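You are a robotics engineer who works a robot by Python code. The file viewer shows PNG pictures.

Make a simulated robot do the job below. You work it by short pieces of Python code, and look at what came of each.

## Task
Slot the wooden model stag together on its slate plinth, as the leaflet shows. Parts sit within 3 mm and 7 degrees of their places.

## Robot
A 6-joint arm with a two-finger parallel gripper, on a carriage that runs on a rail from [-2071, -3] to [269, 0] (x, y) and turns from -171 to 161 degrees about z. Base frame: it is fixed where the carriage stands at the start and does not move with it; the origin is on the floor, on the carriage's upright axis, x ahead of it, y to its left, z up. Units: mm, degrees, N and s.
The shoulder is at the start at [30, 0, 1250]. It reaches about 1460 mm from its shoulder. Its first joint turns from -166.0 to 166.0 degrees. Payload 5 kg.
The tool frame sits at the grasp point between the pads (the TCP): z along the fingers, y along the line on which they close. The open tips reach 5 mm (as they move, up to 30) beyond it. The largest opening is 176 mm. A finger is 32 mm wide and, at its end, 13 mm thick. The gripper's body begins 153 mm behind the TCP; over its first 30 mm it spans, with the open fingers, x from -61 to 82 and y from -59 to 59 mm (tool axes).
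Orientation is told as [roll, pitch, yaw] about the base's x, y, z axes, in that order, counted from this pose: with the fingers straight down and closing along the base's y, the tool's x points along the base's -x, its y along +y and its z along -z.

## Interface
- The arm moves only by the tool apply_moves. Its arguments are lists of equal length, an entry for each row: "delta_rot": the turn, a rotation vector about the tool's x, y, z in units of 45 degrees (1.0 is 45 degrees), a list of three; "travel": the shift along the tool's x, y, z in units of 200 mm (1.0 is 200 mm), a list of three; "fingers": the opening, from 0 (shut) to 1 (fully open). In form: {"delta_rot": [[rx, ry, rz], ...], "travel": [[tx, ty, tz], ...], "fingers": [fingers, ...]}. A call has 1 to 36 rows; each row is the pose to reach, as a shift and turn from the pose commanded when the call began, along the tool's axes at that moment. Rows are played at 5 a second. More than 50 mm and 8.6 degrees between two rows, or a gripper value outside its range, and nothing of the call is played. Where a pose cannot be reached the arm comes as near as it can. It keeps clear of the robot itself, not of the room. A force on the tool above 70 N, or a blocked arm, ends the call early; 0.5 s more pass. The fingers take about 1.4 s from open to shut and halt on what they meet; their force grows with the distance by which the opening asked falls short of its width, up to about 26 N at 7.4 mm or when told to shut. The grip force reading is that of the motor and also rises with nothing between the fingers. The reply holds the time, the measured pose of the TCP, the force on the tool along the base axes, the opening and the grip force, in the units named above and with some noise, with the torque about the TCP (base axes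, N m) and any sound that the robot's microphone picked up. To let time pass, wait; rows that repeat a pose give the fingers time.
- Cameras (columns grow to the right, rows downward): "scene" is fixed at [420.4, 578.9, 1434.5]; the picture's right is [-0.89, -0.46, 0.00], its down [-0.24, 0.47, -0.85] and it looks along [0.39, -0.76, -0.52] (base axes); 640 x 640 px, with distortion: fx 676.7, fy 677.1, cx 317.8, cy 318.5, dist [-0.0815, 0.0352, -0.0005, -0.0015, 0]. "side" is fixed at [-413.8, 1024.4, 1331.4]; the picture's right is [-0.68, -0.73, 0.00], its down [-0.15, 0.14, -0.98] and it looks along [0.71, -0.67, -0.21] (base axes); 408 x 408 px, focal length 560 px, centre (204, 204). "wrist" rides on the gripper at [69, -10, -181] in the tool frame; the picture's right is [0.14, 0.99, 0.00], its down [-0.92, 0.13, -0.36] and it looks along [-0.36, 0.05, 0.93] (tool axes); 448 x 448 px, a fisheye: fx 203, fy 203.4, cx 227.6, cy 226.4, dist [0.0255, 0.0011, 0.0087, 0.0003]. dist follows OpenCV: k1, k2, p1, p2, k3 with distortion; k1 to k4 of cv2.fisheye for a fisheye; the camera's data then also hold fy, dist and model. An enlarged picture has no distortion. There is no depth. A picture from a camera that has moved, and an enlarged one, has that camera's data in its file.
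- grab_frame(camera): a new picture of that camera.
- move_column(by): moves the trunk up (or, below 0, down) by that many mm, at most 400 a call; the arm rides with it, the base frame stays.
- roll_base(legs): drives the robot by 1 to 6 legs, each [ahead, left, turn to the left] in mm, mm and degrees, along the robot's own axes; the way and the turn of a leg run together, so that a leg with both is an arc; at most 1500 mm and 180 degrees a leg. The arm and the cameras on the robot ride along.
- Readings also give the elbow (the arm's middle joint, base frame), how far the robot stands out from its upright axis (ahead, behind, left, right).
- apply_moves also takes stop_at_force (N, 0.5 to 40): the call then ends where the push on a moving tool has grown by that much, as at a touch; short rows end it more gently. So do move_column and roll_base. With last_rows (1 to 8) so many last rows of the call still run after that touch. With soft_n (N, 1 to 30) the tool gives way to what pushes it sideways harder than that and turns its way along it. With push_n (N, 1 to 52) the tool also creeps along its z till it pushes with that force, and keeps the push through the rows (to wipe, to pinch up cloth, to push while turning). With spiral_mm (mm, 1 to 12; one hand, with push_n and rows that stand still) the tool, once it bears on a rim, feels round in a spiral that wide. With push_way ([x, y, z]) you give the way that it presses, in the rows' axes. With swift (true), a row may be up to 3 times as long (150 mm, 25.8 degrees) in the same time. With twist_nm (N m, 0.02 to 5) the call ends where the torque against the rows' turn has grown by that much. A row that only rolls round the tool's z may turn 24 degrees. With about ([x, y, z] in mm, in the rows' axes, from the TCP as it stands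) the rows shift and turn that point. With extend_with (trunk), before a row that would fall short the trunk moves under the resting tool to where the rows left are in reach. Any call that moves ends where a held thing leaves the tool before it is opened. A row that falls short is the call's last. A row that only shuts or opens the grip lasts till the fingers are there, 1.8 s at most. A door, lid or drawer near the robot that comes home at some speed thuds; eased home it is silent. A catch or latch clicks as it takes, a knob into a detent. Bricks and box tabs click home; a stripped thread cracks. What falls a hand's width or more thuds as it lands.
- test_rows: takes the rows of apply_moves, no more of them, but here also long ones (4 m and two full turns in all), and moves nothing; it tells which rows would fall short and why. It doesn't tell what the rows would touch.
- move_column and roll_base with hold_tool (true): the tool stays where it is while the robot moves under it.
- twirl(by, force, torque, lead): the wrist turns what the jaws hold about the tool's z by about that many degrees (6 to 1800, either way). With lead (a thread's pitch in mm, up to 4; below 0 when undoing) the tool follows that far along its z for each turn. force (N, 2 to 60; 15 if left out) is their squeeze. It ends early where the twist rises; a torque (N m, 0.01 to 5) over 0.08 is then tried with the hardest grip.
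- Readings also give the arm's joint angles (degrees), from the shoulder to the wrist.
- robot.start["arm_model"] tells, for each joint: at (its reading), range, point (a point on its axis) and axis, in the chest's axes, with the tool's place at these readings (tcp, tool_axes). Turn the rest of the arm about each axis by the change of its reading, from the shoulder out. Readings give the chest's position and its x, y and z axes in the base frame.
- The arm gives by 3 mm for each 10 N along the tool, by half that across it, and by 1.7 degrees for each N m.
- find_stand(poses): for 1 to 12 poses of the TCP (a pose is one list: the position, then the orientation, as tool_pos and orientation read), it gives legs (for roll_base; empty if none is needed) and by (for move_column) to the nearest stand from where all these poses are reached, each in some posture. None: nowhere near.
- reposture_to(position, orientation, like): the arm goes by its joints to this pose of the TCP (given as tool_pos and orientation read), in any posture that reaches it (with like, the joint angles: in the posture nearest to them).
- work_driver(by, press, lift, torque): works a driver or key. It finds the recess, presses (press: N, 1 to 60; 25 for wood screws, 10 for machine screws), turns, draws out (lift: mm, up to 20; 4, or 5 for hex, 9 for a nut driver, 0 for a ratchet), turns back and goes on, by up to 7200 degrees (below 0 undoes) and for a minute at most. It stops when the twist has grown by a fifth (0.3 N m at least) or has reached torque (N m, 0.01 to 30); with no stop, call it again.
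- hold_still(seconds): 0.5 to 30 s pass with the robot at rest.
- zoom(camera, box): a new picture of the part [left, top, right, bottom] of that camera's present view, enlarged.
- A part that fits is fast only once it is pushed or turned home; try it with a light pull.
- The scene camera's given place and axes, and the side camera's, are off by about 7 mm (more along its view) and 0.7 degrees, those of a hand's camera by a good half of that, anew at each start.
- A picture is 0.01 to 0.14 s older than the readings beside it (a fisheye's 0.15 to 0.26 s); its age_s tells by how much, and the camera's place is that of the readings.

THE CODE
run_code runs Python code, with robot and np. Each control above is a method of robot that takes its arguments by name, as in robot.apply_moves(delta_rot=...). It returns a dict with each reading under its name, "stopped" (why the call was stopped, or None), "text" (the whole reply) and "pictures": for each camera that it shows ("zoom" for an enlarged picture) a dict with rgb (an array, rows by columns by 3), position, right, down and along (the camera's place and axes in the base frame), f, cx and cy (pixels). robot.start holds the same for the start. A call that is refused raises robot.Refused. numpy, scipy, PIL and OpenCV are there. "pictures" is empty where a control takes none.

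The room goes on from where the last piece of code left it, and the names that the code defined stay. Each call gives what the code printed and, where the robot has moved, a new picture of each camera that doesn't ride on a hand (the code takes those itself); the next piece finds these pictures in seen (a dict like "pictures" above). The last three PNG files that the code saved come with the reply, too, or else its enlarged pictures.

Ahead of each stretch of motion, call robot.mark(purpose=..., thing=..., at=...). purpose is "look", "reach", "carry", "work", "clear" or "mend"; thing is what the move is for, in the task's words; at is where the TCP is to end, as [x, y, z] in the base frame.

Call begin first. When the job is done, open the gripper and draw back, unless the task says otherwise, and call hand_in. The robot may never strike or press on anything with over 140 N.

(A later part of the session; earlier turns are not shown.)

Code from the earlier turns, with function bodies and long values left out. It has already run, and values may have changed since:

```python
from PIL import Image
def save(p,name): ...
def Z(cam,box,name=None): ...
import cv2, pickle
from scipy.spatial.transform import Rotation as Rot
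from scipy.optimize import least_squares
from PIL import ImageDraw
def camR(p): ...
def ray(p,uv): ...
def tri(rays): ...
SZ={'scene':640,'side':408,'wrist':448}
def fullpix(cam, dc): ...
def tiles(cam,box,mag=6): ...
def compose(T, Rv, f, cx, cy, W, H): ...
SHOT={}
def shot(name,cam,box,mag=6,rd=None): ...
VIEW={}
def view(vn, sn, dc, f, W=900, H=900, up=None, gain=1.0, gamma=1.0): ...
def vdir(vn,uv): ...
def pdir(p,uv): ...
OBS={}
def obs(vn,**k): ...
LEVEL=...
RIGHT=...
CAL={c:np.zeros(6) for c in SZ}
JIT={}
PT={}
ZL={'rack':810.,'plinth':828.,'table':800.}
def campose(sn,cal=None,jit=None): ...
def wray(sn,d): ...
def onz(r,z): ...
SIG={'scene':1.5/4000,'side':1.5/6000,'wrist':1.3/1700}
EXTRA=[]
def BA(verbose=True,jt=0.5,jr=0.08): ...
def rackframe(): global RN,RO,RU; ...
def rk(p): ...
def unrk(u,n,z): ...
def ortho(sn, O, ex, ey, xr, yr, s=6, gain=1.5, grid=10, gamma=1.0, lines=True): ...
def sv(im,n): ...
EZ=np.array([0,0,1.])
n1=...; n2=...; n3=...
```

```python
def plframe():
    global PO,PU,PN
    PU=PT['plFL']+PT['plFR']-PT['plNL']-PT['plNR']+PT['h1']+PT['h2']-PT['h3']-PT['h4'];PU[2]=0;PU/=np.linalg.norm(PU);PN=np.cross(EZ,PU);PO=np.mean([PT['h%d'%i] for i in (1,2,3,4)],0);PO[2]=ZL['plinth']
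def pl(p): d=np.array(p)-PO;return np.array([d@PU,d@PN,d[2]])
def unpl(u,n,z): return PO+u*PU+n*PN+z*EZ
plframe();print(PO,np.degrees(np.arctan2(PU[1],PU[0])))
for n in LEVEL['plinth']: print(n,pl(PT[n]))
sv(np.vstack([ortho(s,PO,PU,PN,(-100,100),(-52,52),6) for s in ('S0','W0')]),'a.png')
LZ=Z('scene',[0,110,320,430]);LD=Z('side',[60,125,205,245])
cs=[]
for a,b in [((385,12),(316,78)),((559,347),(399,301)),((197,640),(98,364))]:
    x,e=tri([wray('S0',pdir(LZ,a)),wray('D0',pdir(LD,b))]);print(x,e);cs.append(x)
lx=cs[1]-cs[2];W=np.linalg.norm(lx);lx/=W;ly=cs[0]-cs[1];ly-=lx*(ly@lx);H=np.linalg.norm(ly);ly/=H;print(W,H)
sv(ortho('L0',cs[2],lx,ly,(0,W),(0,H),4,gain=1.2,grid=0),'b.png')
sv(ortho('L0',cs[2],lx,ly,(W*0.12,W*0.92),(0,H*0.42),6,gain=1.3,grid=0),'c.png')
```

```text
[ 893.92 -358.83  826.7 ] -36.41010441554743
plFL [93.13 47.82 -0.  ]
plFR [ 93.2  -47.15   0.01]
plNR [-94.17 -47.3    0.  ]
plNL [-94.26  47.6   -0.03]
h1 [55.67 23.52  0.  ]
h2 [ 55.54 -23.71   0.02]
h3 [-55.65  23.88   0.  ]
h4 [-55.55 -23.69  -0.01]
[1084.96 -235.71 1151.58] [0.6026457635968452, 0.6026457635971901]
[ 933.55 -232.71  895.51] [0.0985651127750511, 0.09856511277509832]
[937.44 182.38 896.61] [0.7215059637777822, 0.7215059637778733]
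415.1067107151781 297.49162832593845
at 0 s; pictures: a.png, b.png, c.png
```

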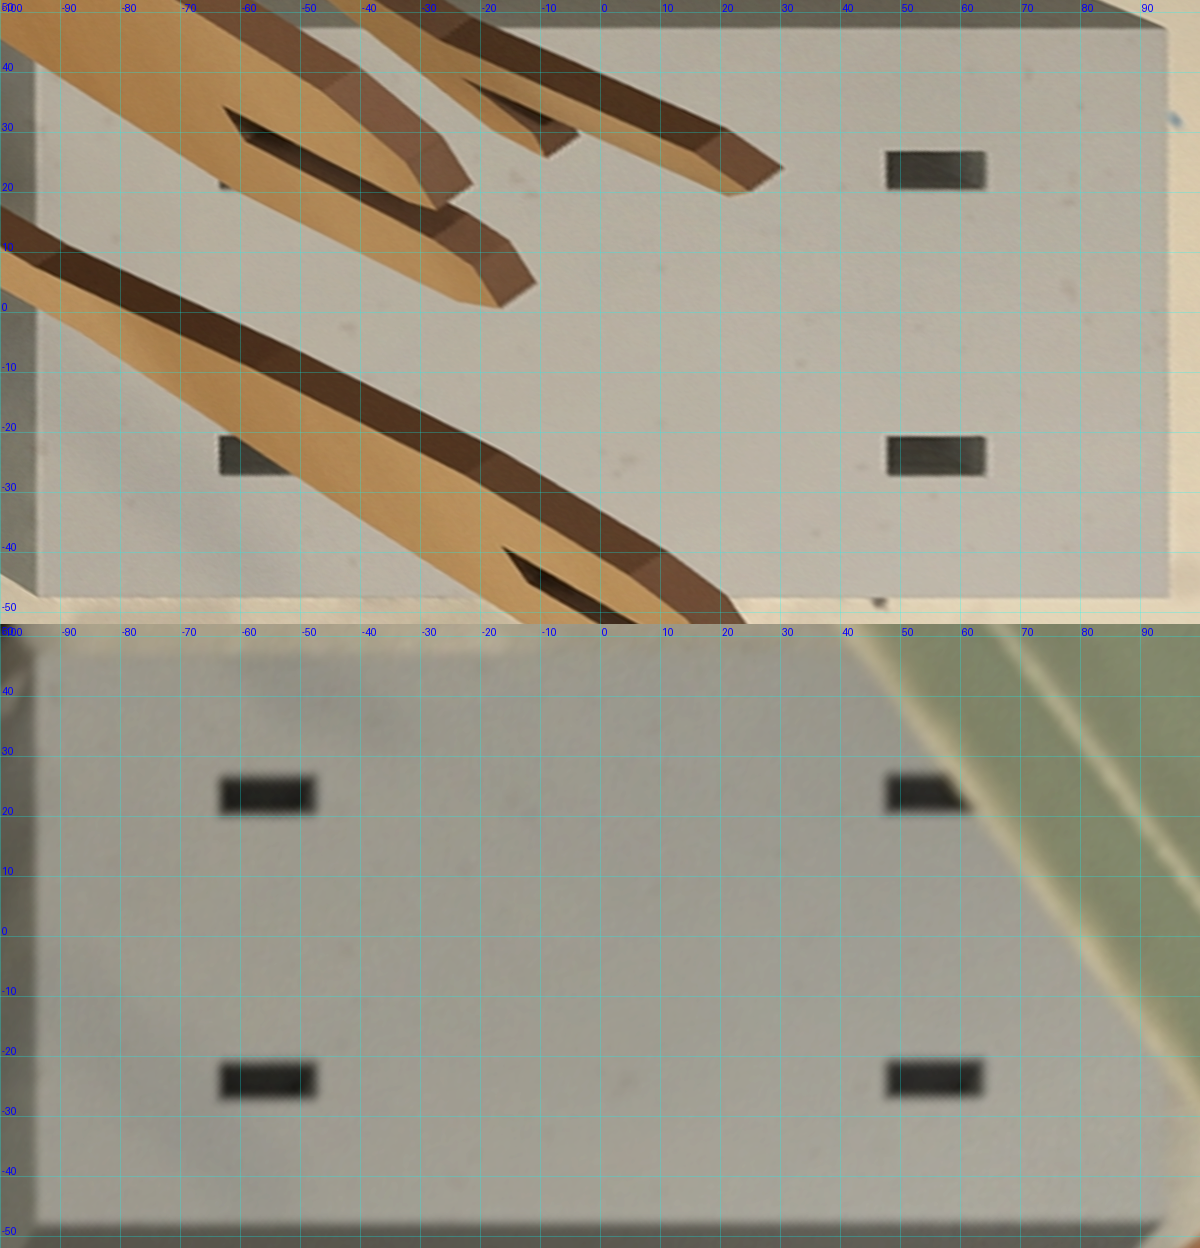

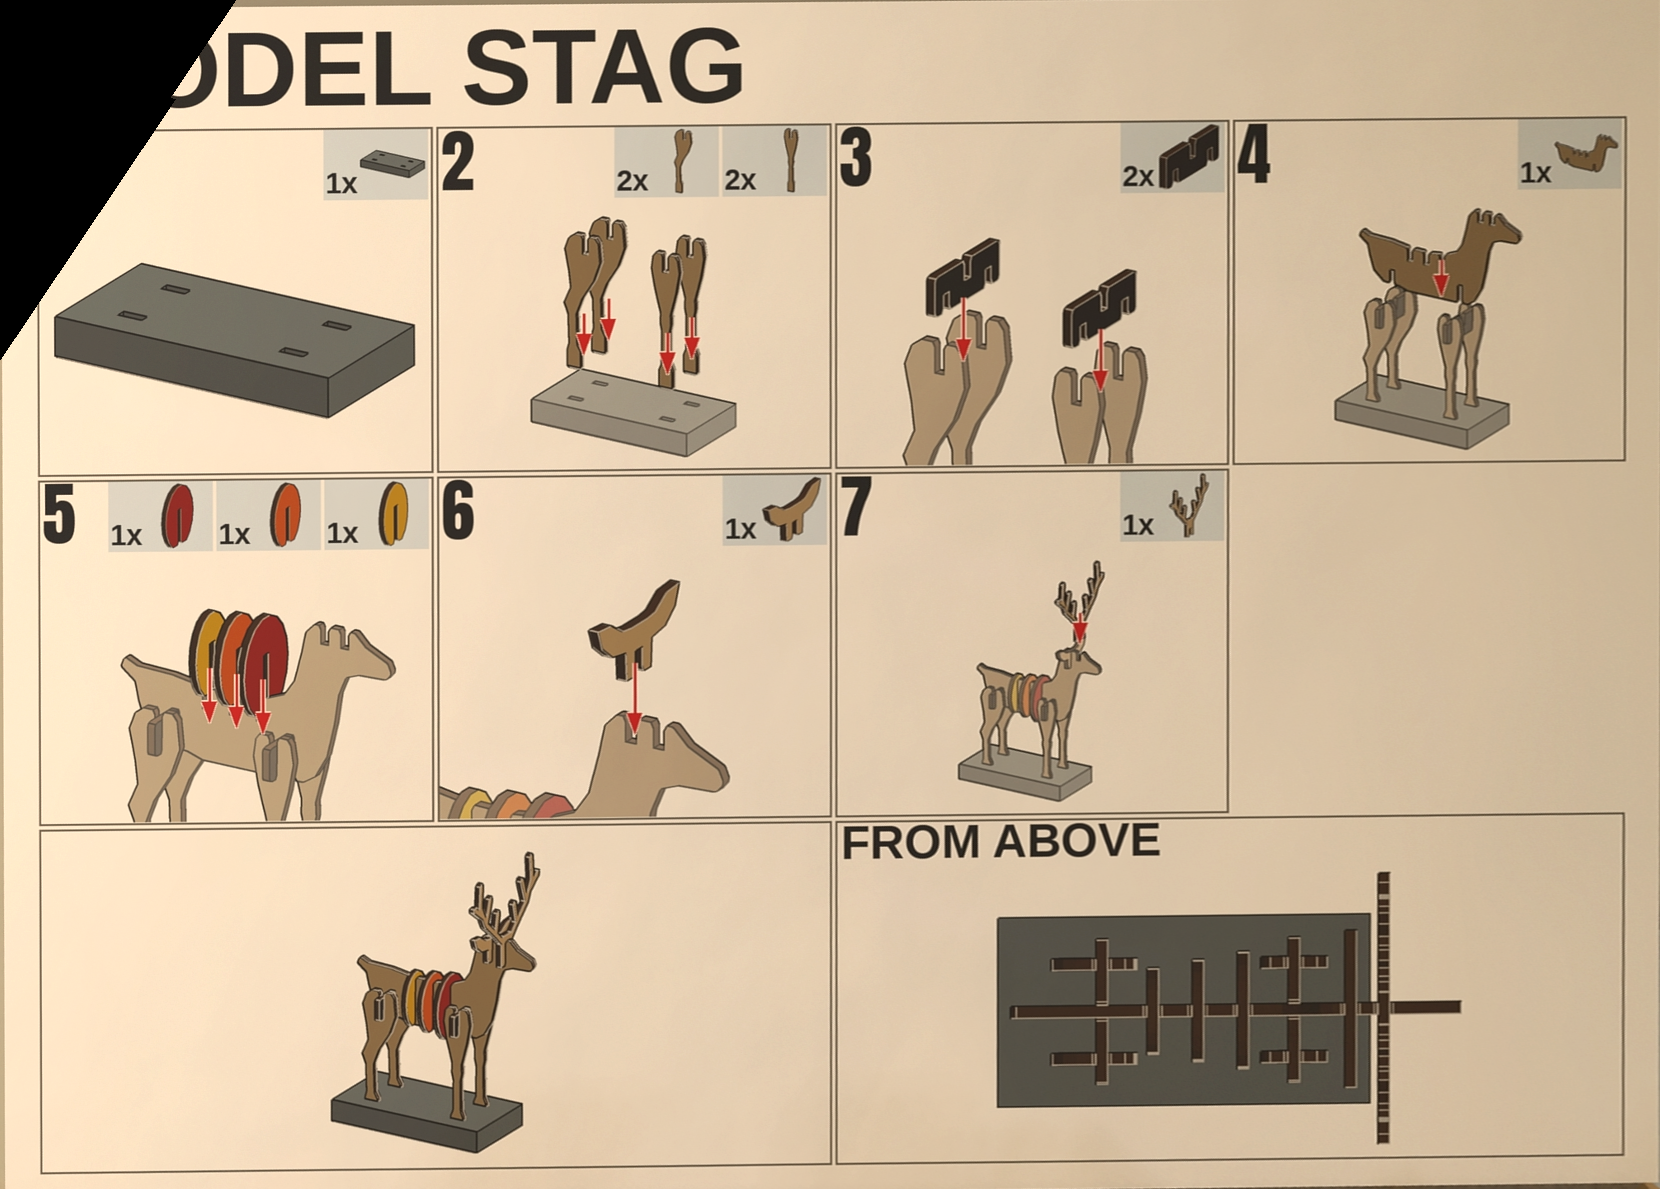

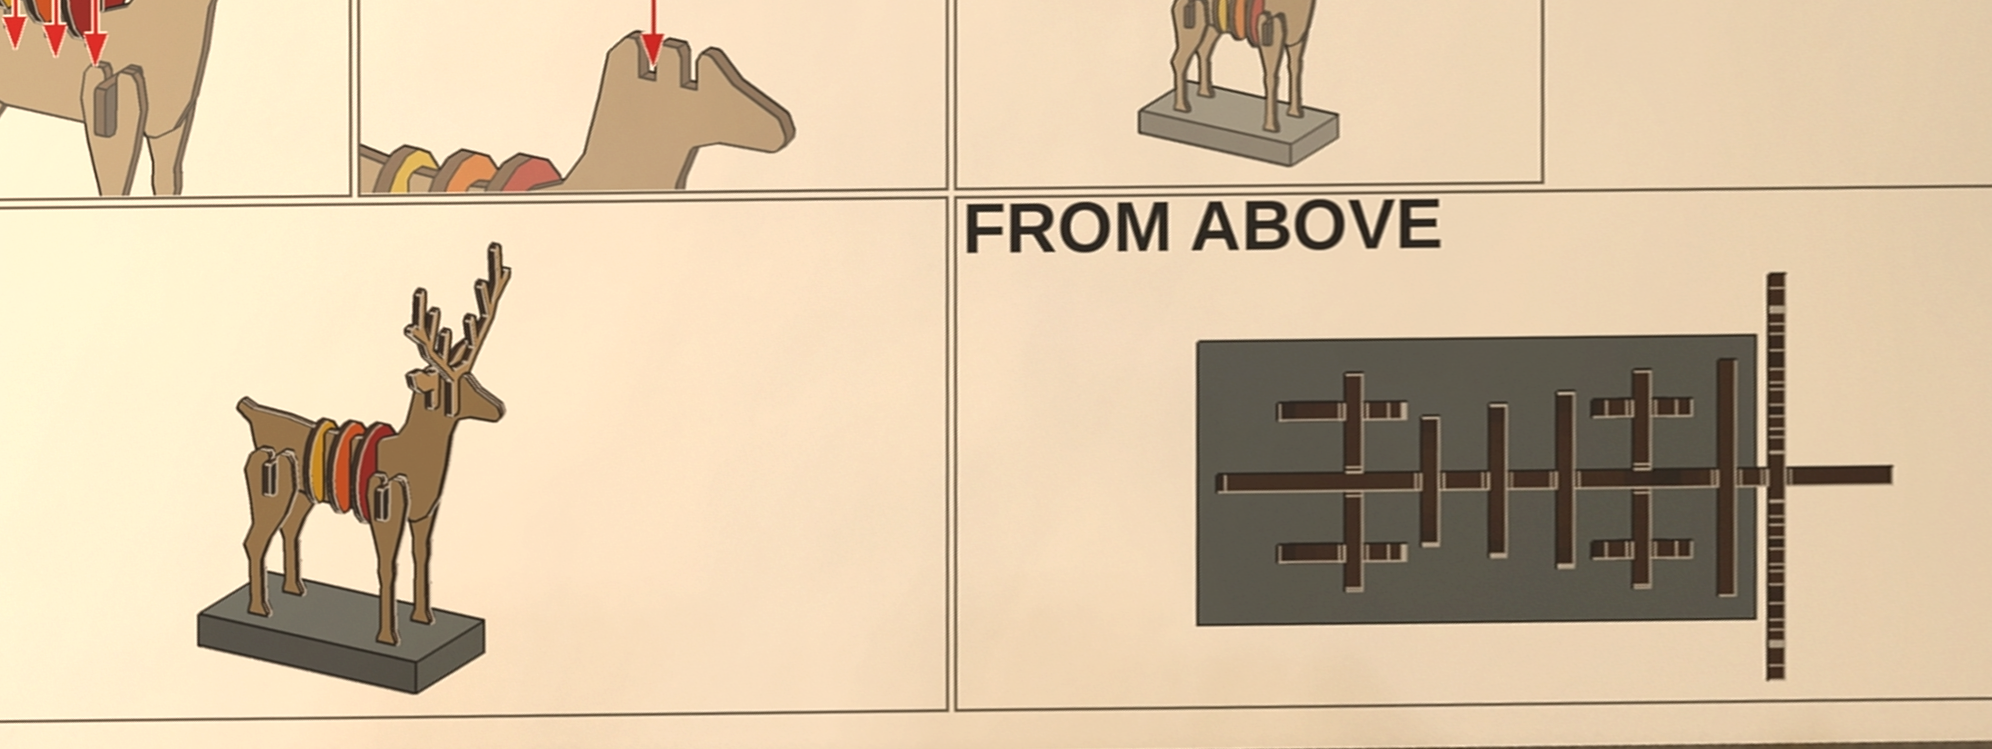

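```python
from scipy.spatial.transform import Slerp
R0=np.diag([-1.,1,-1])
def ori(r,p,y): return Rot.from_euler('xyz',[r,p,y],degrees=True).as_matrix()@R0
def rpy(R): return Rot.from_matrix(R@R0).as_euler('xyz',degrees=True)
def rv(v): return Rot.from_rotvec(np.radians(np.array(v,float))).as_matrix()
CMD=dict(p=np.array([395.0,-543.6,1116.7]),R=ori(0,0,0),g=176.)
LOG=[];LAST=robot.start
def rows_of(poses):
    p0,Rc=CMD['p'],CMD['R']
    return dict(delta_rot=[(np.degrees(Rot.from_matrix(Rc.T@R).as_rotvec())/45).tolist() for p,R,g in poses],travel=[(Rc.T@(p-p0)/200).tolist() for p,R,g in poses],fingers=[float(np.clip(g/176,0,1)) for p,R,g in poses])
def brief(r):
    print('t',r['t'],'pos',r['tool_pos'],'ori',r['orientation'],'F',r['wrist_force'],'M',r['moment'],'w',r['gripper_width'],'gf',r['grasp_force'],'stop',r['stopped'])
    ex={k:v for k,v in r.items() if k not in robot.start and k!='pictures'}
    if ex: print('   ',ex)
def play(poses,**kw):
    global LAST
    r=robot.apply_moves(**rows_of(poses),**kw);LAST=r;brief(r)
    CMD.update(p=np.array(poses[-1][0],float),R=poses[-1][1],g=poses[-1][2])
    if r['stopped'] or 'push_n' in kw: print('   !! commanded pose uncertain')
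    print('    meas-cmd',np.array(r['tool_pos'])-CMD['p'],np.degrees(Rot.from_matrix(ori(*r['orientation'])@CMD['R'].T).as_rotvec()))
    LOG.append((dict(CMD),{k:v for k,v in r.items() if k!='pictures'}));return r
def path(wps,v=40,w=7.5,acc=14,blend=30,vend=None):
    # wps: (p,R,g); None keeps the last; corners are rounded
    W=[(CMD['p'],CMD['R'],CMD['g'])]
    for p,R,g in wps: W.append((W[-1][0] if p is None else np.array(p,float),W[-1][1] if R is None else R,W[-1][2] if g is None else g))
    L=[max(np.linalg.norm(b[0]-a[0]),np.degrees(Rot.from_matrix(a[1].T@b[1]).magnitude())*v/w,1e-3) for a,b in zip(W,W[1:])];S=np.r_[0,np.cumsum(L)]
    X=np.array([np.r_[p,Rot.from_matrix(W[0][1].T@R).as_rotvec(),g] for p,R,g in W])
    lin=lambda s:np.array([np.interp(s,S,X[:,i]) for i in range(7)])
    def at(s):
        for i in range(1,len(W)-1):
            b=min(blend,L[i-1]*0.5,L[i]*0.5)
            if abs(s-S[i])<b:
                t=(s-S[i]+b)/(2*b);return (1-t)**2*lin(S[i]-b)+2*t*(1-t)*X[i]+t*t*lin(S[i]+b)
        return lin(s)
    n=1
    while True:
        k=np.arange(n);st=np.minimum(np.minimum((k+0.6)*acc,(n-k-0.4)*acc),v)
        if st.sum()>=S[-1]: break
        n+=1
    out=[]
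    for s in np.cumsum(st)*S[-1]/st.sum():
        x=at(s);out.append((x[:3],W[0][1]@Rot.from_rotvec(x[3:6]).as_matrix(),x[6]))
    return out
YR=np.degrees(np.arctan2(RU[1],RU[0]));YP=np.degrees(np.arctan2(PU[1],PU[0]));print(YR,YP)
print(robot.find_stand(poses=[[975,-418,1120,0,0,YP-90],[952,-373,960,0,0,YP],[856,50,870,0,0,YR],[726,140,850,0,0,YR],[720,-200,850,0,0,YR]])['text'])
P=path([((781,-212,1020),ori(0,0,YR),34)])
print(len(P),robot.test_rows(**rows_of(P))['text'])
```

```text
-91.28739533744476 -36.41010441554743
legs: [[150.5, 0.2, 0.0]]
by: 0.0
16 every row is in reach
at 0 s; pictures: scene, side
```

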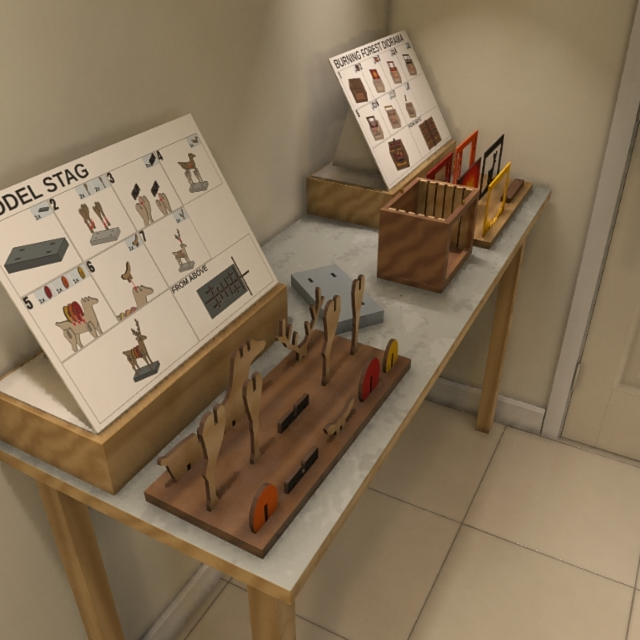

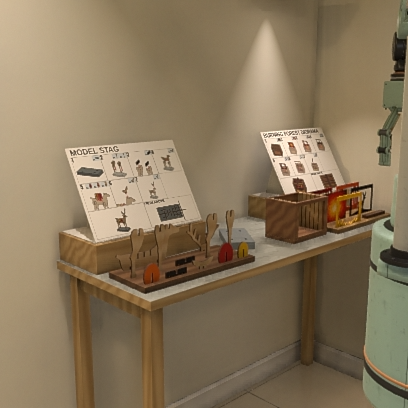

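```python
for q in [[975,-418,1120,0,0,YP-90],[975,-418,1080,0,0,YP-90],[952,-373,1000,0,0,YP],[720,-200,850,0,0,YR]]:
    print(q,robot.test_rows(**rows_of([(np.array(q[:3],float),ori(*q[3:]),30)]))['text'],robot.find_stand(poses=[q])['text'])
```

```text
[975, -418, 1120, 0, 0, np.float64(-126.41010441554744)] every row is in reach legs: [[223.7, 0.3, 0.0]]
by: 0.0
[975, -418, 1080, 0, 0, np.float64(-126.41010441554744)] every row is in reach legs: [[150.5, 0.2, 0.0]]
by: 100.0
[952, -373, 1000, 0, 0, np.float64(-36.41010441554743)] every row is in reach legs: [[148.7, 0.2, 0.0]]
by: 0.0
[720, -200, 850, 0, 0, np.float64(-91.28739533744476)] every row is in reach legs: []
by: 0.0
at 0 s; pictures: scene, side
```

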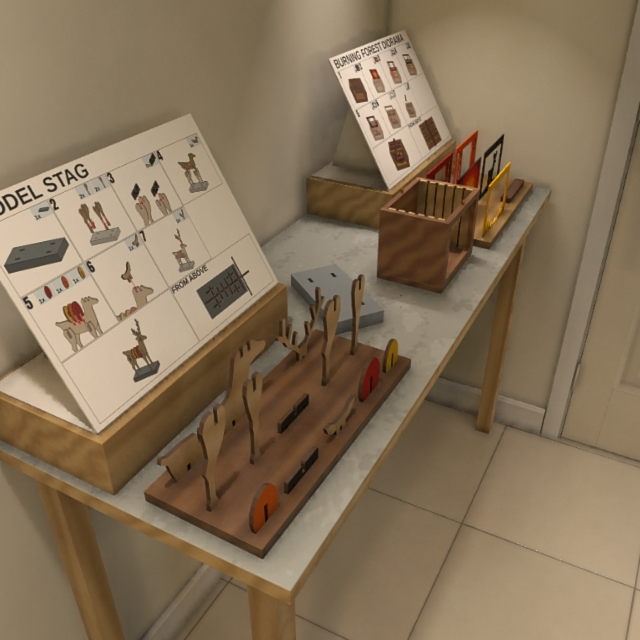

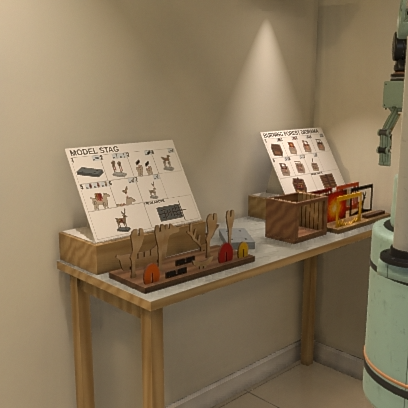

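```python
def boxof(cam,pts,m=4):
    if cam=='wrist':
        p=robot.grab_frame(camera='wrist')['pictures']['wrist'];o=np.array(p['position']);R=camR(p);c=CAL['wrist'];o,R=o+R@c[:3],R@rv(c[3:])
    else: o,R=campose({'scene':'S0','side':'D0'}[cam])
    uv=fullpix(cam,(np.array(pts)-o)@R);return [uv[:,0].min()-m,uv[:,1].min()-m,uv[:,0].max()+m,uv[:,1].max()+m]
def look(vn,sn,X,s,W=900,H=900,up=None,**k):
    # s: pixels per mm at X
    o,R=campose(sn);d=R.T@(np.array(X)-o)
    if up is None and SHOT[sn]['cam']!='wrist': up=EZ
    return view(vn,sn,d,s*np.linalg.norm(d),W,H,None if up is None else R.T@up,**k)
def vproj(vn,X):
    v=VIEW[vn];o,R=campose(v['sn']);d=(np.atleast_2d(X)-o)@R@v['Rv'];return np.c_[v['f']*d[:,0]/d[:,2]+v['cx'],v['f']*d[:,1]/d[:,2]+v['cy']]
def marks(vn,names=None,polys=(),lab=True):
    v=VIEW[vn];I=Image.fromarray(v['rgb']);d=ImageDraw.Draw(I)
    for n in (PT if names is None else names):
        u,w=vproj(vn,PT[n])[0]
        if 0<u<I.size[0] and 0<w<I.size[1]:
            d.ellipse([u-9,w-9,u+9,w+9],outline=(0,255,0))
            if lab: d.text((u+10,w),n,fill=(0,0,255))
    im=np.array(I)
    for P in polys: cv2.polylines(im,[np.round(vproj(vn,P)*16).astype(np.int32)],True,(0,255,0),1,cv2.LINE_AA,4)
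    return im
robot.mark(purpose='reach',thing='first fore leg',at=[781,-212,935])
r=robot.roll_base(legs=[[170,0,0]]);LAST=r;print(r['text'])
CMD['p']=np.array(r['tool_pos'],float);CMD['R']=ori(0,0,r['orientation'][2])
shot('W1','wrist',boxof('wrist',[PT[n] for n in ('plFL','plFR','plNR','rkFR','l4slotR','sp4')]),mag=5,rd=r)
look('W1a','W1',(830,-300,830),2.4,1200,900,gain=1.4);sv(marks('W1a'),'a.png')
```

```text
t: 1.6
tool_pos: [560.8, -545.1, 1116.5]
orientation: [0.0, 0.1, -0.2]
wrist_force: [0.3, -0.8, -0.4]
moment: [-0.01, 0.02, -0.01]
gripper_width: 175.7
grasp_force: 0.0
joint angles: [56.1, 27.7, 0.0, 116.3, -0.1, 36.0, -56.1]
elbow: [389.4, -286.7, 1805.1]
trunk travel left (down, up): [-217.0, 133.0]
robot x, y, heading: [168.7, 0.4, -0.1]
stands out: [464.0, 2469.0, 354.0, 664.0]
chest position: [167.0, -0.1, 1249.6]
chest axes: [[1.0, -0.0018, -0.0001], [0.0018, 1.0, 0.0], [0.0001, 0.0, 1.0]]
at 2 s; pictures: scene, side, a.png
```

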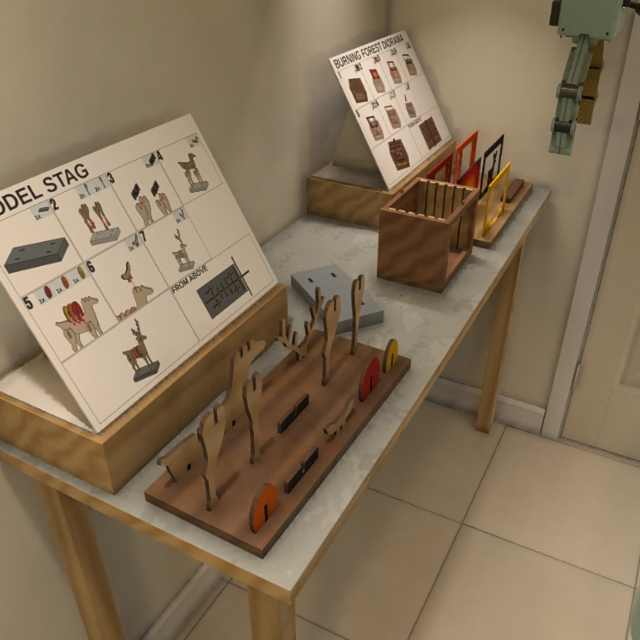

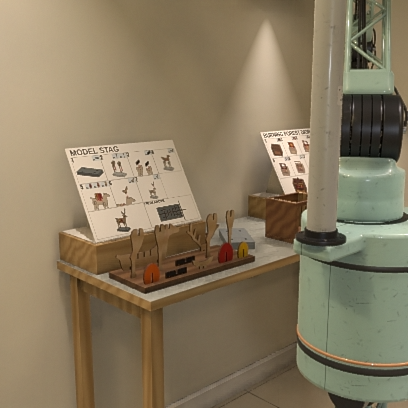

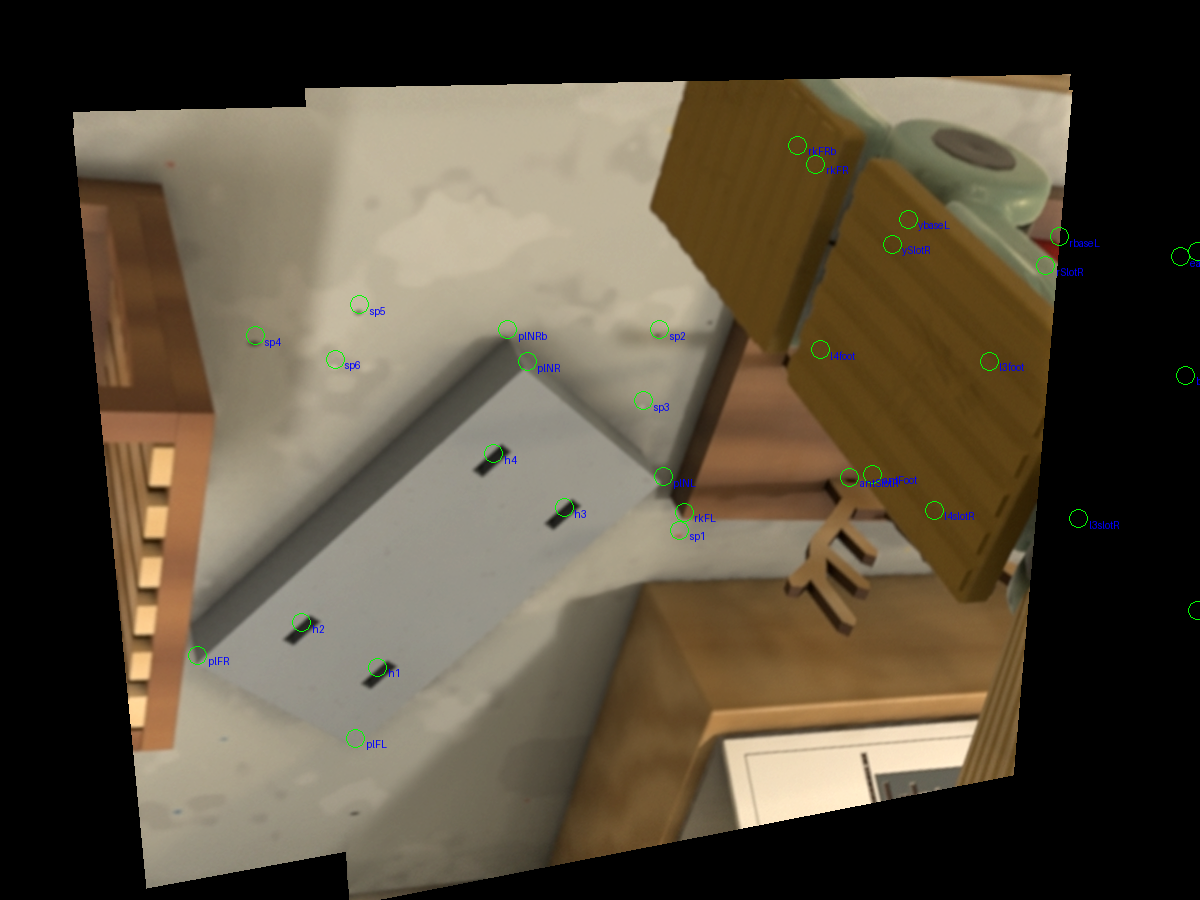

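```python
print(SHOT['W1']['pos'])
shot('W1b','wrist',boxof('wrist',[PT[n] for n in ('plFL','plFR','plNR','sp1','sp4')]),mag=5,rd=r);print(SHOT['W1b']['pos'])
look('W1a','W1b',(880,-350,830),3.6,1000,900,gain=1.4);sv(marks('W1a',[]),'a.png')
CMD['p']=np.array([562.3,-544.3,1116.6]);CMD['R']=ori(0,0,-0.1)
P=path([((781,-212,1022),ori(0,0,YR),34)]);r=play(P);print(r['text'])
sv(cv2.resize(robot.grab_frame(camera='wrist')['pictures']['wrist']['rgb'],None,fx=2,fy=2,interpolation=cv2.INTER_CUBIC),'b.png')
```

```text
[ 492.5 -553.4 1296.1]
[ 492.5 -553.4 1296.1]
t 5.1 pos [781.2, -212.1, 1022.5] ori [-0.1, -0.2, -91.0] F [-0.5, 0.1, 0.7] M [-0.02, -0.01, 0.04] w 33.6 gf 0.0 stop None
    {"joints allow a turn about the tool's z of": [100.0, -240.0]}
    meas-cmd [ 0.2 -0.1  0.5] [-0.2   0.1   0.29]
t: 5.1
tool_pos: [781.2, -212.1, 1022.5]
orientation: [-0.1, -0.2, -91.0]
wrist_force: [-0.5, 0.1, 0.7]
moment: [-0.02, -0.01, 0.04]
gripper_width: 33.6
grasp_force: 0.0
joint angles: [19.8, 33.1, 0.0, 123.6, -0.6, 23.2, 71.8]
elbow: [566.7, -133.1, 1770.0]
joints allow a turn about the tool's z of: [100.0, -240.0]
trunk travel left (down, up): [-217.0, 133.0]
robot x, y, heading: [167.8, 1.8, -0.3]
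stands out: [680.0, 2470.0, 354.0, 272.0]
chest position: [167.5, -0.1, 1249.6]
chest axes: [[1.0, -0.0018, 0.0001], [0.0018, 1.0, 0.0001], [-0.0001, -0.0001, 1.0]]
at 5 s; pictures: scene, side, a.png, b.png
```

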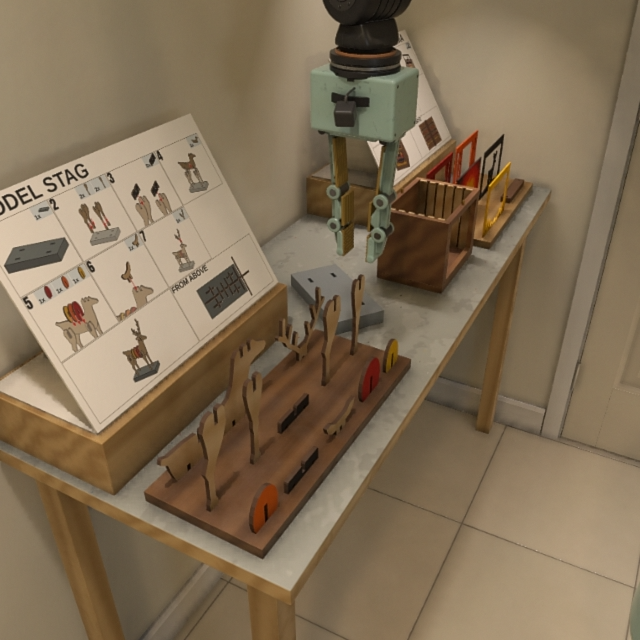

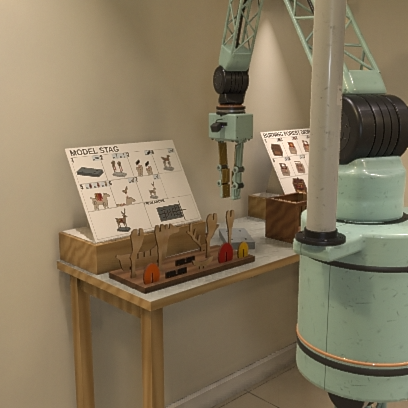

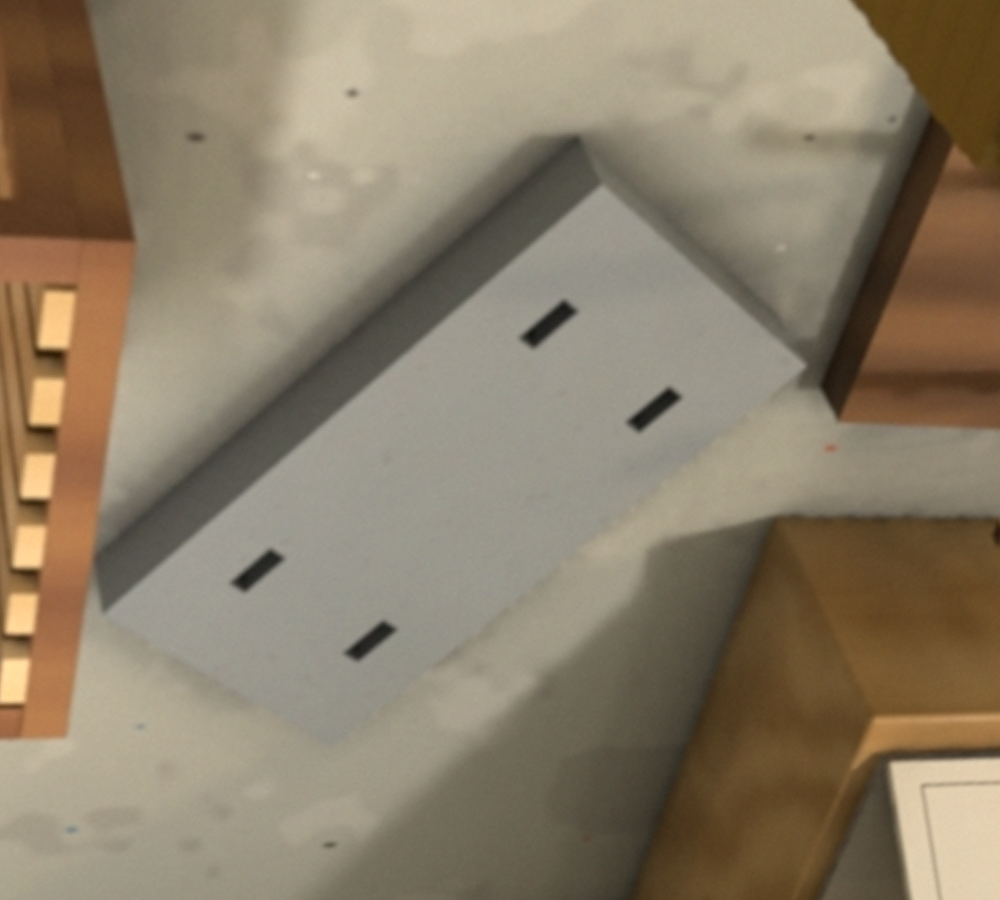

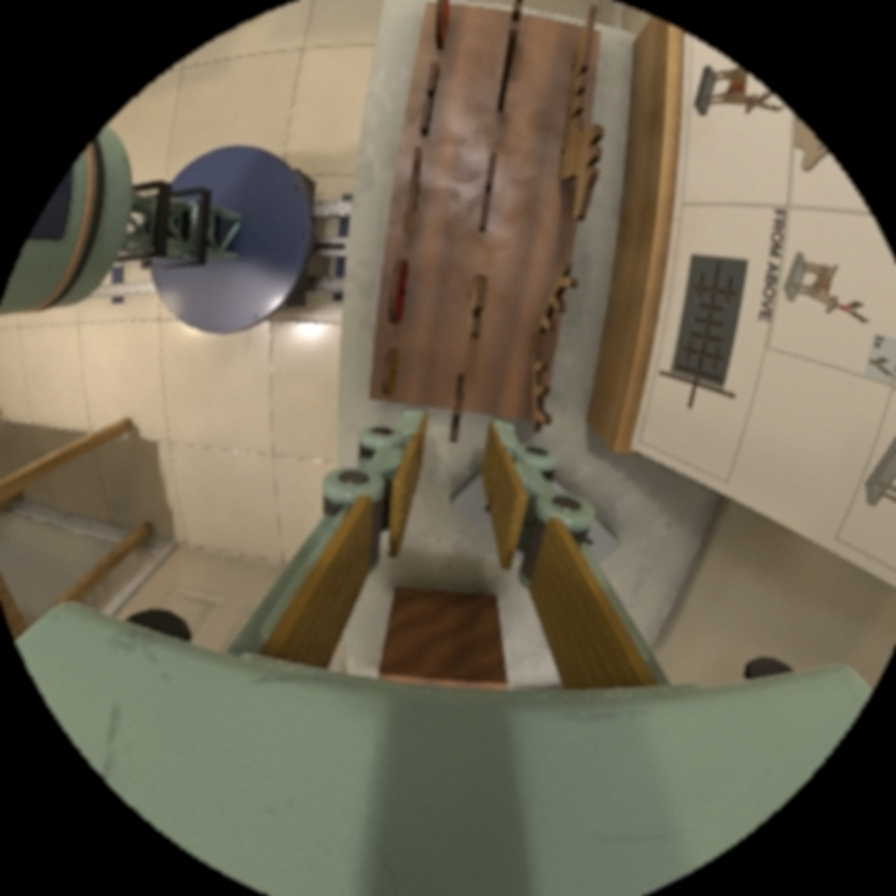

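```python
obs('W1a',h1=(371,641),h2=(258,570),h3=(654,409.5),h4=(548.5,324),plNR=(604,184),plNL=(806,367),plFR=(106,611),plFL=(331,746),rkFL=(839,421),sp1=(830,448.5),sp2=(809,137),sp3=(780,248),sp4=(196,137),sp5=(352,93),sp6=(314,175.5),sp7=(141,726),sp8=(71,829.5))
obs('S0a',sp7=(240,218),sp8=(132.5,160))
shot('W2','wrist',[175,70,305,240],mag=5,rd=LAST)
def around(X,a): 
    a=np.ones(3)*a;return [np.array(X)+a*np.array([i,j,k]) for i in(-1,1) for j in(-1,1) for k in(-1,1)]
X=np.array([781,-212,1020.])
shot('S2','scene',boxof('scene',around(X,[45,20,80])),rd=LAST);shot('D2','side',boxof('side',around(X,[45,20,80])),rd=LAST)
look('W2a','W2',(790,-150,820),3.6,1000,1100,gain=1.6);sv(marks('W2a'),'a.png')
look('S2a','S2',X,6,800,1000,gain=1.5);sv(marks('S2a',[]),'b.png')
look('D2a','D2',X,5,700,900,gain=1.5);sv(marks('D2a',[]),'c.png')
```

```text
at 5 s; pictures: a.png, b.png, c.png
```

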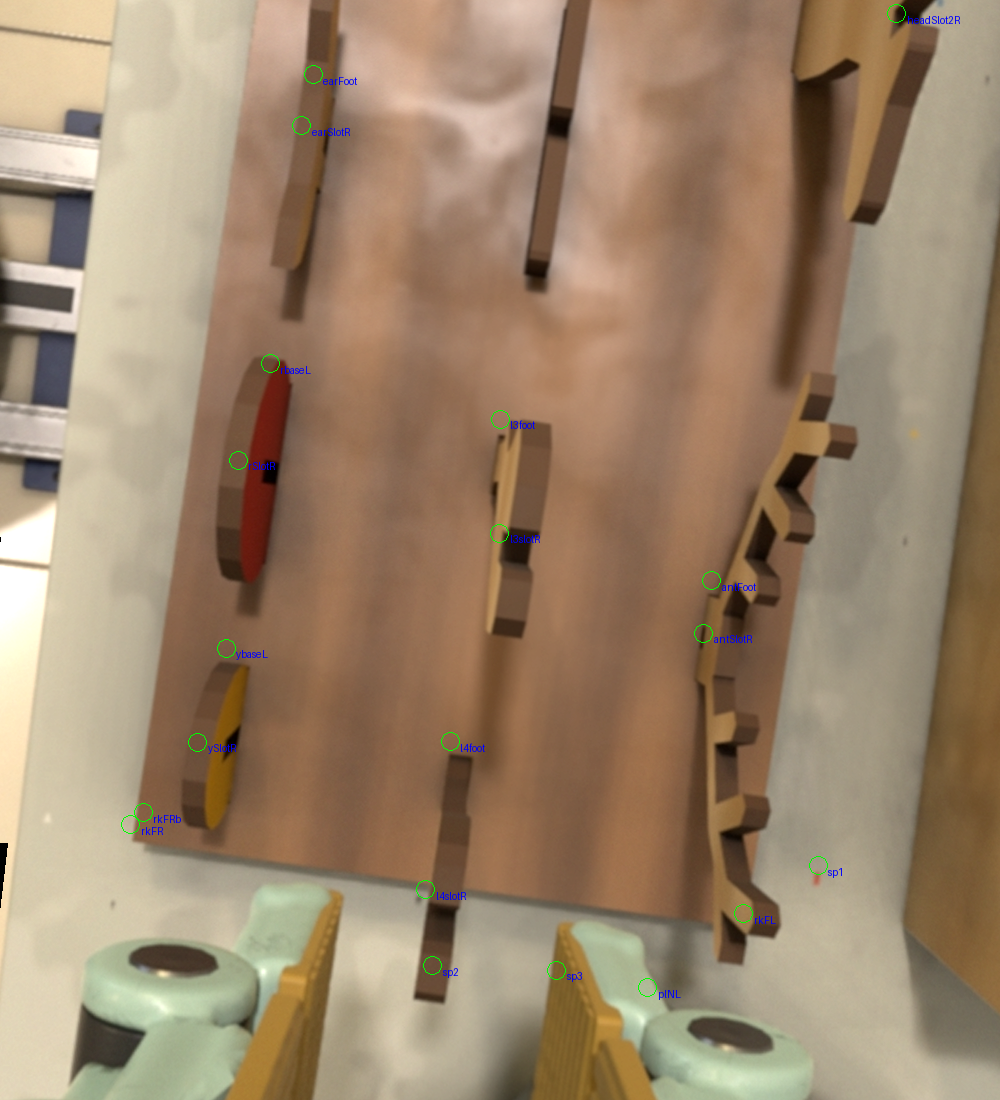

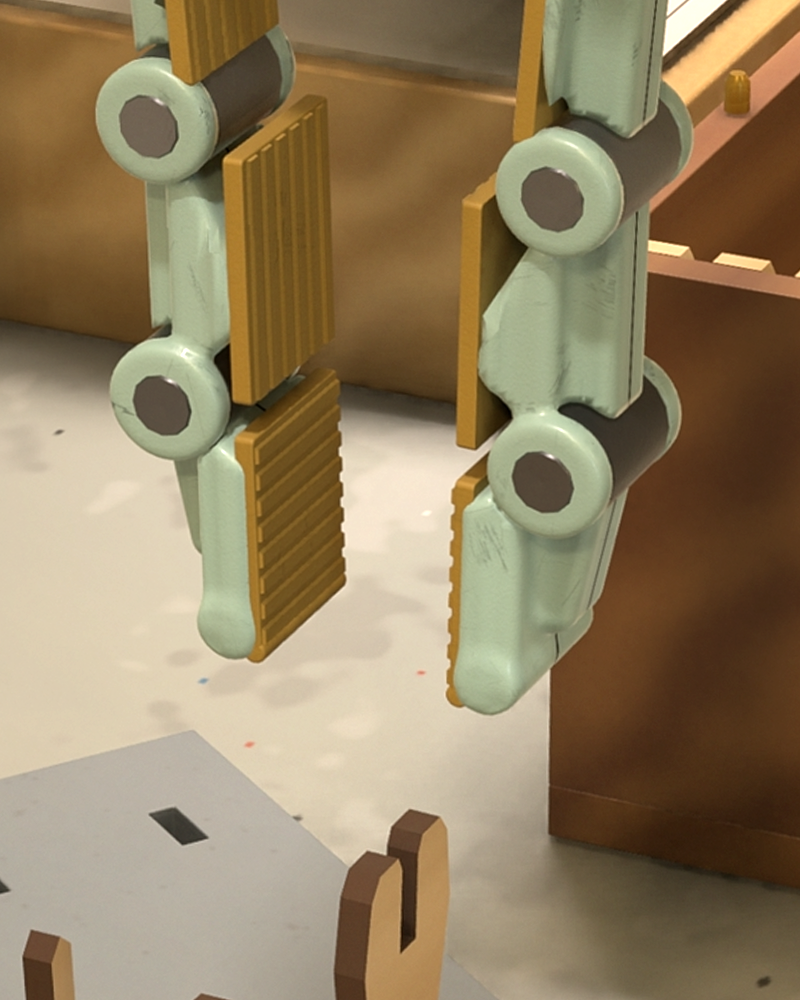

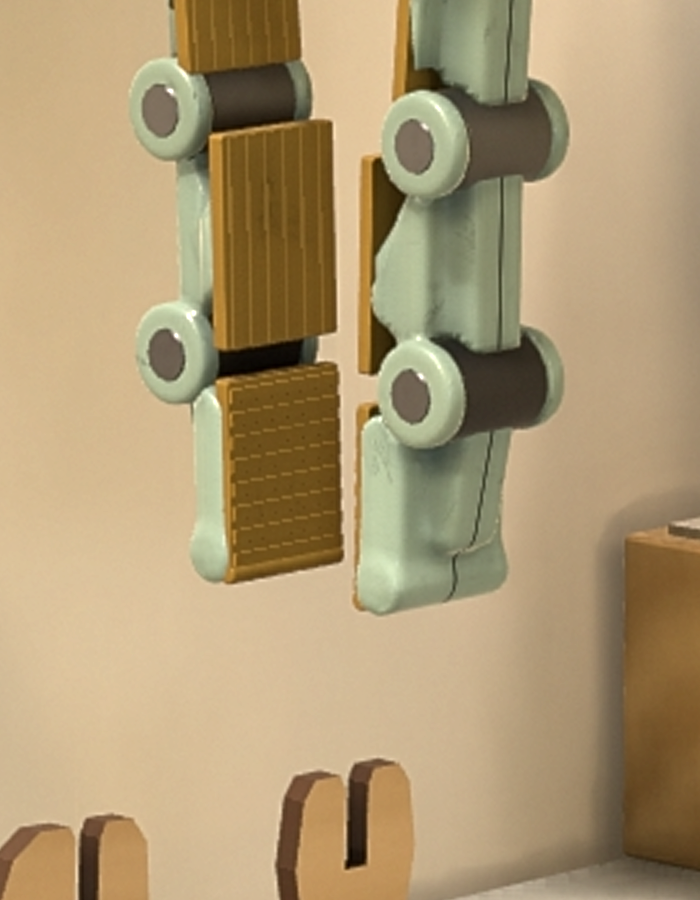

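```python
def toolpose(r): return np.array(r['tool_pos'],float),ori(*r['orientation'])
AM=robot.start['arm_model']
def fk(r):
    q=np.array(r['joint angles'])-np.array(AM['at']);p=np.array(AM['tcp'],float);R=np.array(AM['tool_axes'],float).T
    for i in range(6,-1,-1):
        a=np.array(AM['axis'][i]);
        if not a.any(): continue
        Q=rv(a/np.linalg.norm(a)*q[i]);c=np.array(AM['point'][i]);p=c+Q@(p-c);R=Q@R
    C=np.array(r['chest axes']).T
    return np.array(r['chest position'])+C@p,C@R
for s in ['W0','W1b','W2']:
    p,R=toolpose(SHOT[s]['rd']);print(s,R.T@(SHOT[s]['pos']-p),np.degrees(Rot.from_matrix(R.T@SHOT[s]['R']).as_rotvec()),fk(SHOT[s]['rd'])[0],rpy(fk(SHOT[s]['rd'])[1]))
obs('W2a',rkFR=(132,841),sp1=(816,879),l4foot=(449,757),l3foot=(497,436),earTip=(272,265),sp9=(914,435),sp10=(905,541),sp11=(47,818),sp12=(112,904),k2a=(731,1035),k2b=(173.5,961))
obs('S0c',earTip=(703,416),sp10=(169,252),sp12=(1072,219));obs('D0a',earTip=(349,613));obs('W0a',sp11=(661,61),sp12=(595,105))
obs('S2a',k2a=(162,403),k2b=(542.5,481),k2c=(148.5,126),k2d=(552,199),t2n=(260,661),t2f=(346,583),m2tn=(241,160),m2tf=(327,100),m2bn=(248,403),m2bf=(334,339))
obs('D2a',k2a=(167,355),k2b=(411,395.5),k2c=(160.5,110),k2d=(415,146),t2n=(232,583),t2f=(343,561),m2tn=(220,136),m2tf=(332,120),m2bn=(226,349),m2bf=(336,331))
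p2,R2=np.array([781.1,-212.05,1022.2]),ori(0,0,-91.2)
EXTRA[:]=[lambda c,j,z,P:[(R2.T@((P('k2a')+P('k2b')+P('k2c')+P('k2d'))/4-p2))[1]/0.5,(R2.T@((P('m2tn')+P('m2tf')+P('m2bn')+P('m2bf'))/4-p2))[0]/0.7]]
BA(False,jt=0.6,jr=0.1)
print(JIT)
for n in PT:
    if n[1]=='2' and n[0] in 'ktm': print(n,R2.T@(PT[n]-p2))
rackframe();plframe();print(RO,np.degrees(np.arctan2(RU[1],RU[0])),PO,np.degrees(np.arctan2(PU[1],PU[0])))
for n in ['l4foot','l4slotR','rkFL','l1foot','antFoot','obaseL']: print(n,PT[n],rk(PT[n]))
for n in LEVEL['plinth']: print(n,pl(PT[n]))
```

```text
W0 [  70.28   -9.32 -179.1 ] [-17.43 -15.21  80.92] [ 395.84 -544.72 1116.95] [-0.09 -0.06  0.  ]
W1b [  68.58   -8.54 -179.48] [-17.48 -15.31  80.86] [ 560.94 -544.44 1116.61] [-0.04  0.05 -0.02]
W2 [  69.33   -9.34 -179.33] [-17.54 -15.19  81.16] [ 780.52 -212.64 1021.93] [  0.03  -0.25 -91.15]
rms 0.4032174758255362 ZL {'rack': np.float64(816.2), 'plinth': np.float64(824.4), 'table': np.float64(799.0)}
scene [  0.26   3.33 -11.67  -0.68  -0.98  -0.55] +- [2.18 3.01 3.74 0.06 0.11 0.1 ]
side [0.33 3.3  1.94 0.38 0.03 0.1 ] +- [3.96 3.55 5.75 0.06 0.13 0.07]
wrist [ 0.07 -2.83 -4.24  0.5  -0.19  0.23] +- [0.88 1.61 3.25 0.11 0.09 0.13]
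  big D0 bodySlot1R [ 2.59 -0.6 ]
{'W0': array([ 0.03,  0.2 ,  0.1 , -0.05,  0.  , -0.01]), 'W1b': array([-0.03, -0.17, -0.08,  0.13,  0.05,  0.03]), 'W2': array([-0.  , -0.14, -0.1 , -0.03, -0.07, -0.  ])}
k2a [ 15.5   34.84 -13.53]
k2b [ 15.2  -34.61 -13.49]
k2c [ 16.19  35.87 -63.28]
k2d [ 16.05 -36.05 -63.24]
m2bf [-15.3   17.9  -16.43]
m2bn [ 14.18  19.33 -16.23]
m2tf [-15.28  18.93 -59.62]
m2tn [ 15.23  19.57 -59.7 ]
t2f [-17.42  17.3   30.87]
t2n [13.88 17.94 31.49]
[706.64 182.07 816.19] -91.31789557544151 [ 893.23 -359.88  824.39] -36.39960955009852
l4foot [ 782.24 -205.46  816.24] [385.69  84.5    0.05]
l4slotR [ 777.93 -215.5   933.26] [395.82  80.42 117.07]
rkFL [ 871.53 -243.71  816.28] [421.88 174.64   0.09]
l1foot [790.35 164.42 816.23] [15.72 84.1   0.04]
antFoot [ 849.42 -151.13  816.21] [329.83 150.41   0.02]
obaseL [725.09 166.36 816.2 ] [15.29 18.81  0.01]
plFL [93.88 47.72 -0.  ]
plFR [ 93.79 -47.54  -0.01]
plNR [-94.55 -47.4   -0.01]
plNL [-94.5   47.77  -0.03]
h1 [55.7  23.93  0.03]
h2 [ 55.83 -23.84   0.03]
h3 [-55.78  23.81  -0.  ]
h4 [-55.75 -23.9   -0.01]
at 5 s; pictures: none, as the robot has not moved
```

```python
EXTRA.append(lambda c,j,z,P:[((R2.T@((P('t2n')+P('t2f'))/2-p2))[2]-30)/0.6])
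BA(False,jt=0.6,jr=0.1);rackframe();plframe()
YR=np.degrees(np.arctan2(RU[1],RU[0]));YP=np.degrees(np.arctan2(PU[1],PU[0]))
for n in ['l4foot','l4slotR','rkFL']: print(n,PT[n],rk(PT[n]))
f=rk(PT['l4foot']);s=rk(PT['l4slotR'])
G=unrk(s[0]-3.15,f[1]+3.2,126);RG=ori(0,0,YR)
robot.mark(purpose='reach',thing='first fore leg',at=G.tolist())
P=path([(G,RG,22)],v=25,acc=10)
r=play(P+[(G,RG,22)])
shot('W3','wrist',[195,175,265,245],mag=6,rd=LAST)
shot('S3','scene',boxof('scene',around(G-[0,0,20],[35,20,50])),rd=LAST)
look('W3a','W3',G-[0,0,30],14,800,800,gain=1.6);sv(marks('W3a'),'a.png')
look('S3a','S3',G-[0,0,20],6,700,700,gain=1.5);sv(marks('S3a',[]),'b.png')
```

```text
rms 0.403261587680928 ZL {'rack': np.float64(817.3), 'plinth': np.float64(825.5), 'table': np.float64(800.1)}
scene [  0.27   2.42 -12.14  -0.67  -0.98  -0.55] +- [2.18 1.31 3.51 0.06 0.11 0.1 ]
side [0.32 2.3  1.93 0.38 0.03 0.1 ] +- [3.96 1.93 5.77 0.06 0.13 0.07]
wrist [ 0.07 -2.43 -5.25  0.49 -0.19  0.23] +- [0.88 1.09 1.41 0.1  0.09 0.13]
  big D0 bodySlot1R [ 2.59 -0.6 ]
l4foot [ 782.25 -205.47  817.39] [385.65  84.49   0.05]
l4slotR [ 777.94 -215.51  934.4 ] [395.78  80.41 117.06]
rkFL [ 871.52 -243.72  817.43] [421.84 174.62   0.09]
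t 7.0 pos [784.8, -212.2, 943.5] ori [-0.2, 0.2, -91.1] F [0.9, 0.1, -0.1] M [0.01, 0.01, 0.06] w 21.7 gf 0.1 stop None
    {"joints allow a turn about the tool's z of": [100.0, -240.0]}
    meas-cmd [-0.49  0.32  0.16] [0.2  0.2  0.22]
at 7 s; pictures: scene, side, a.png, b.png
```

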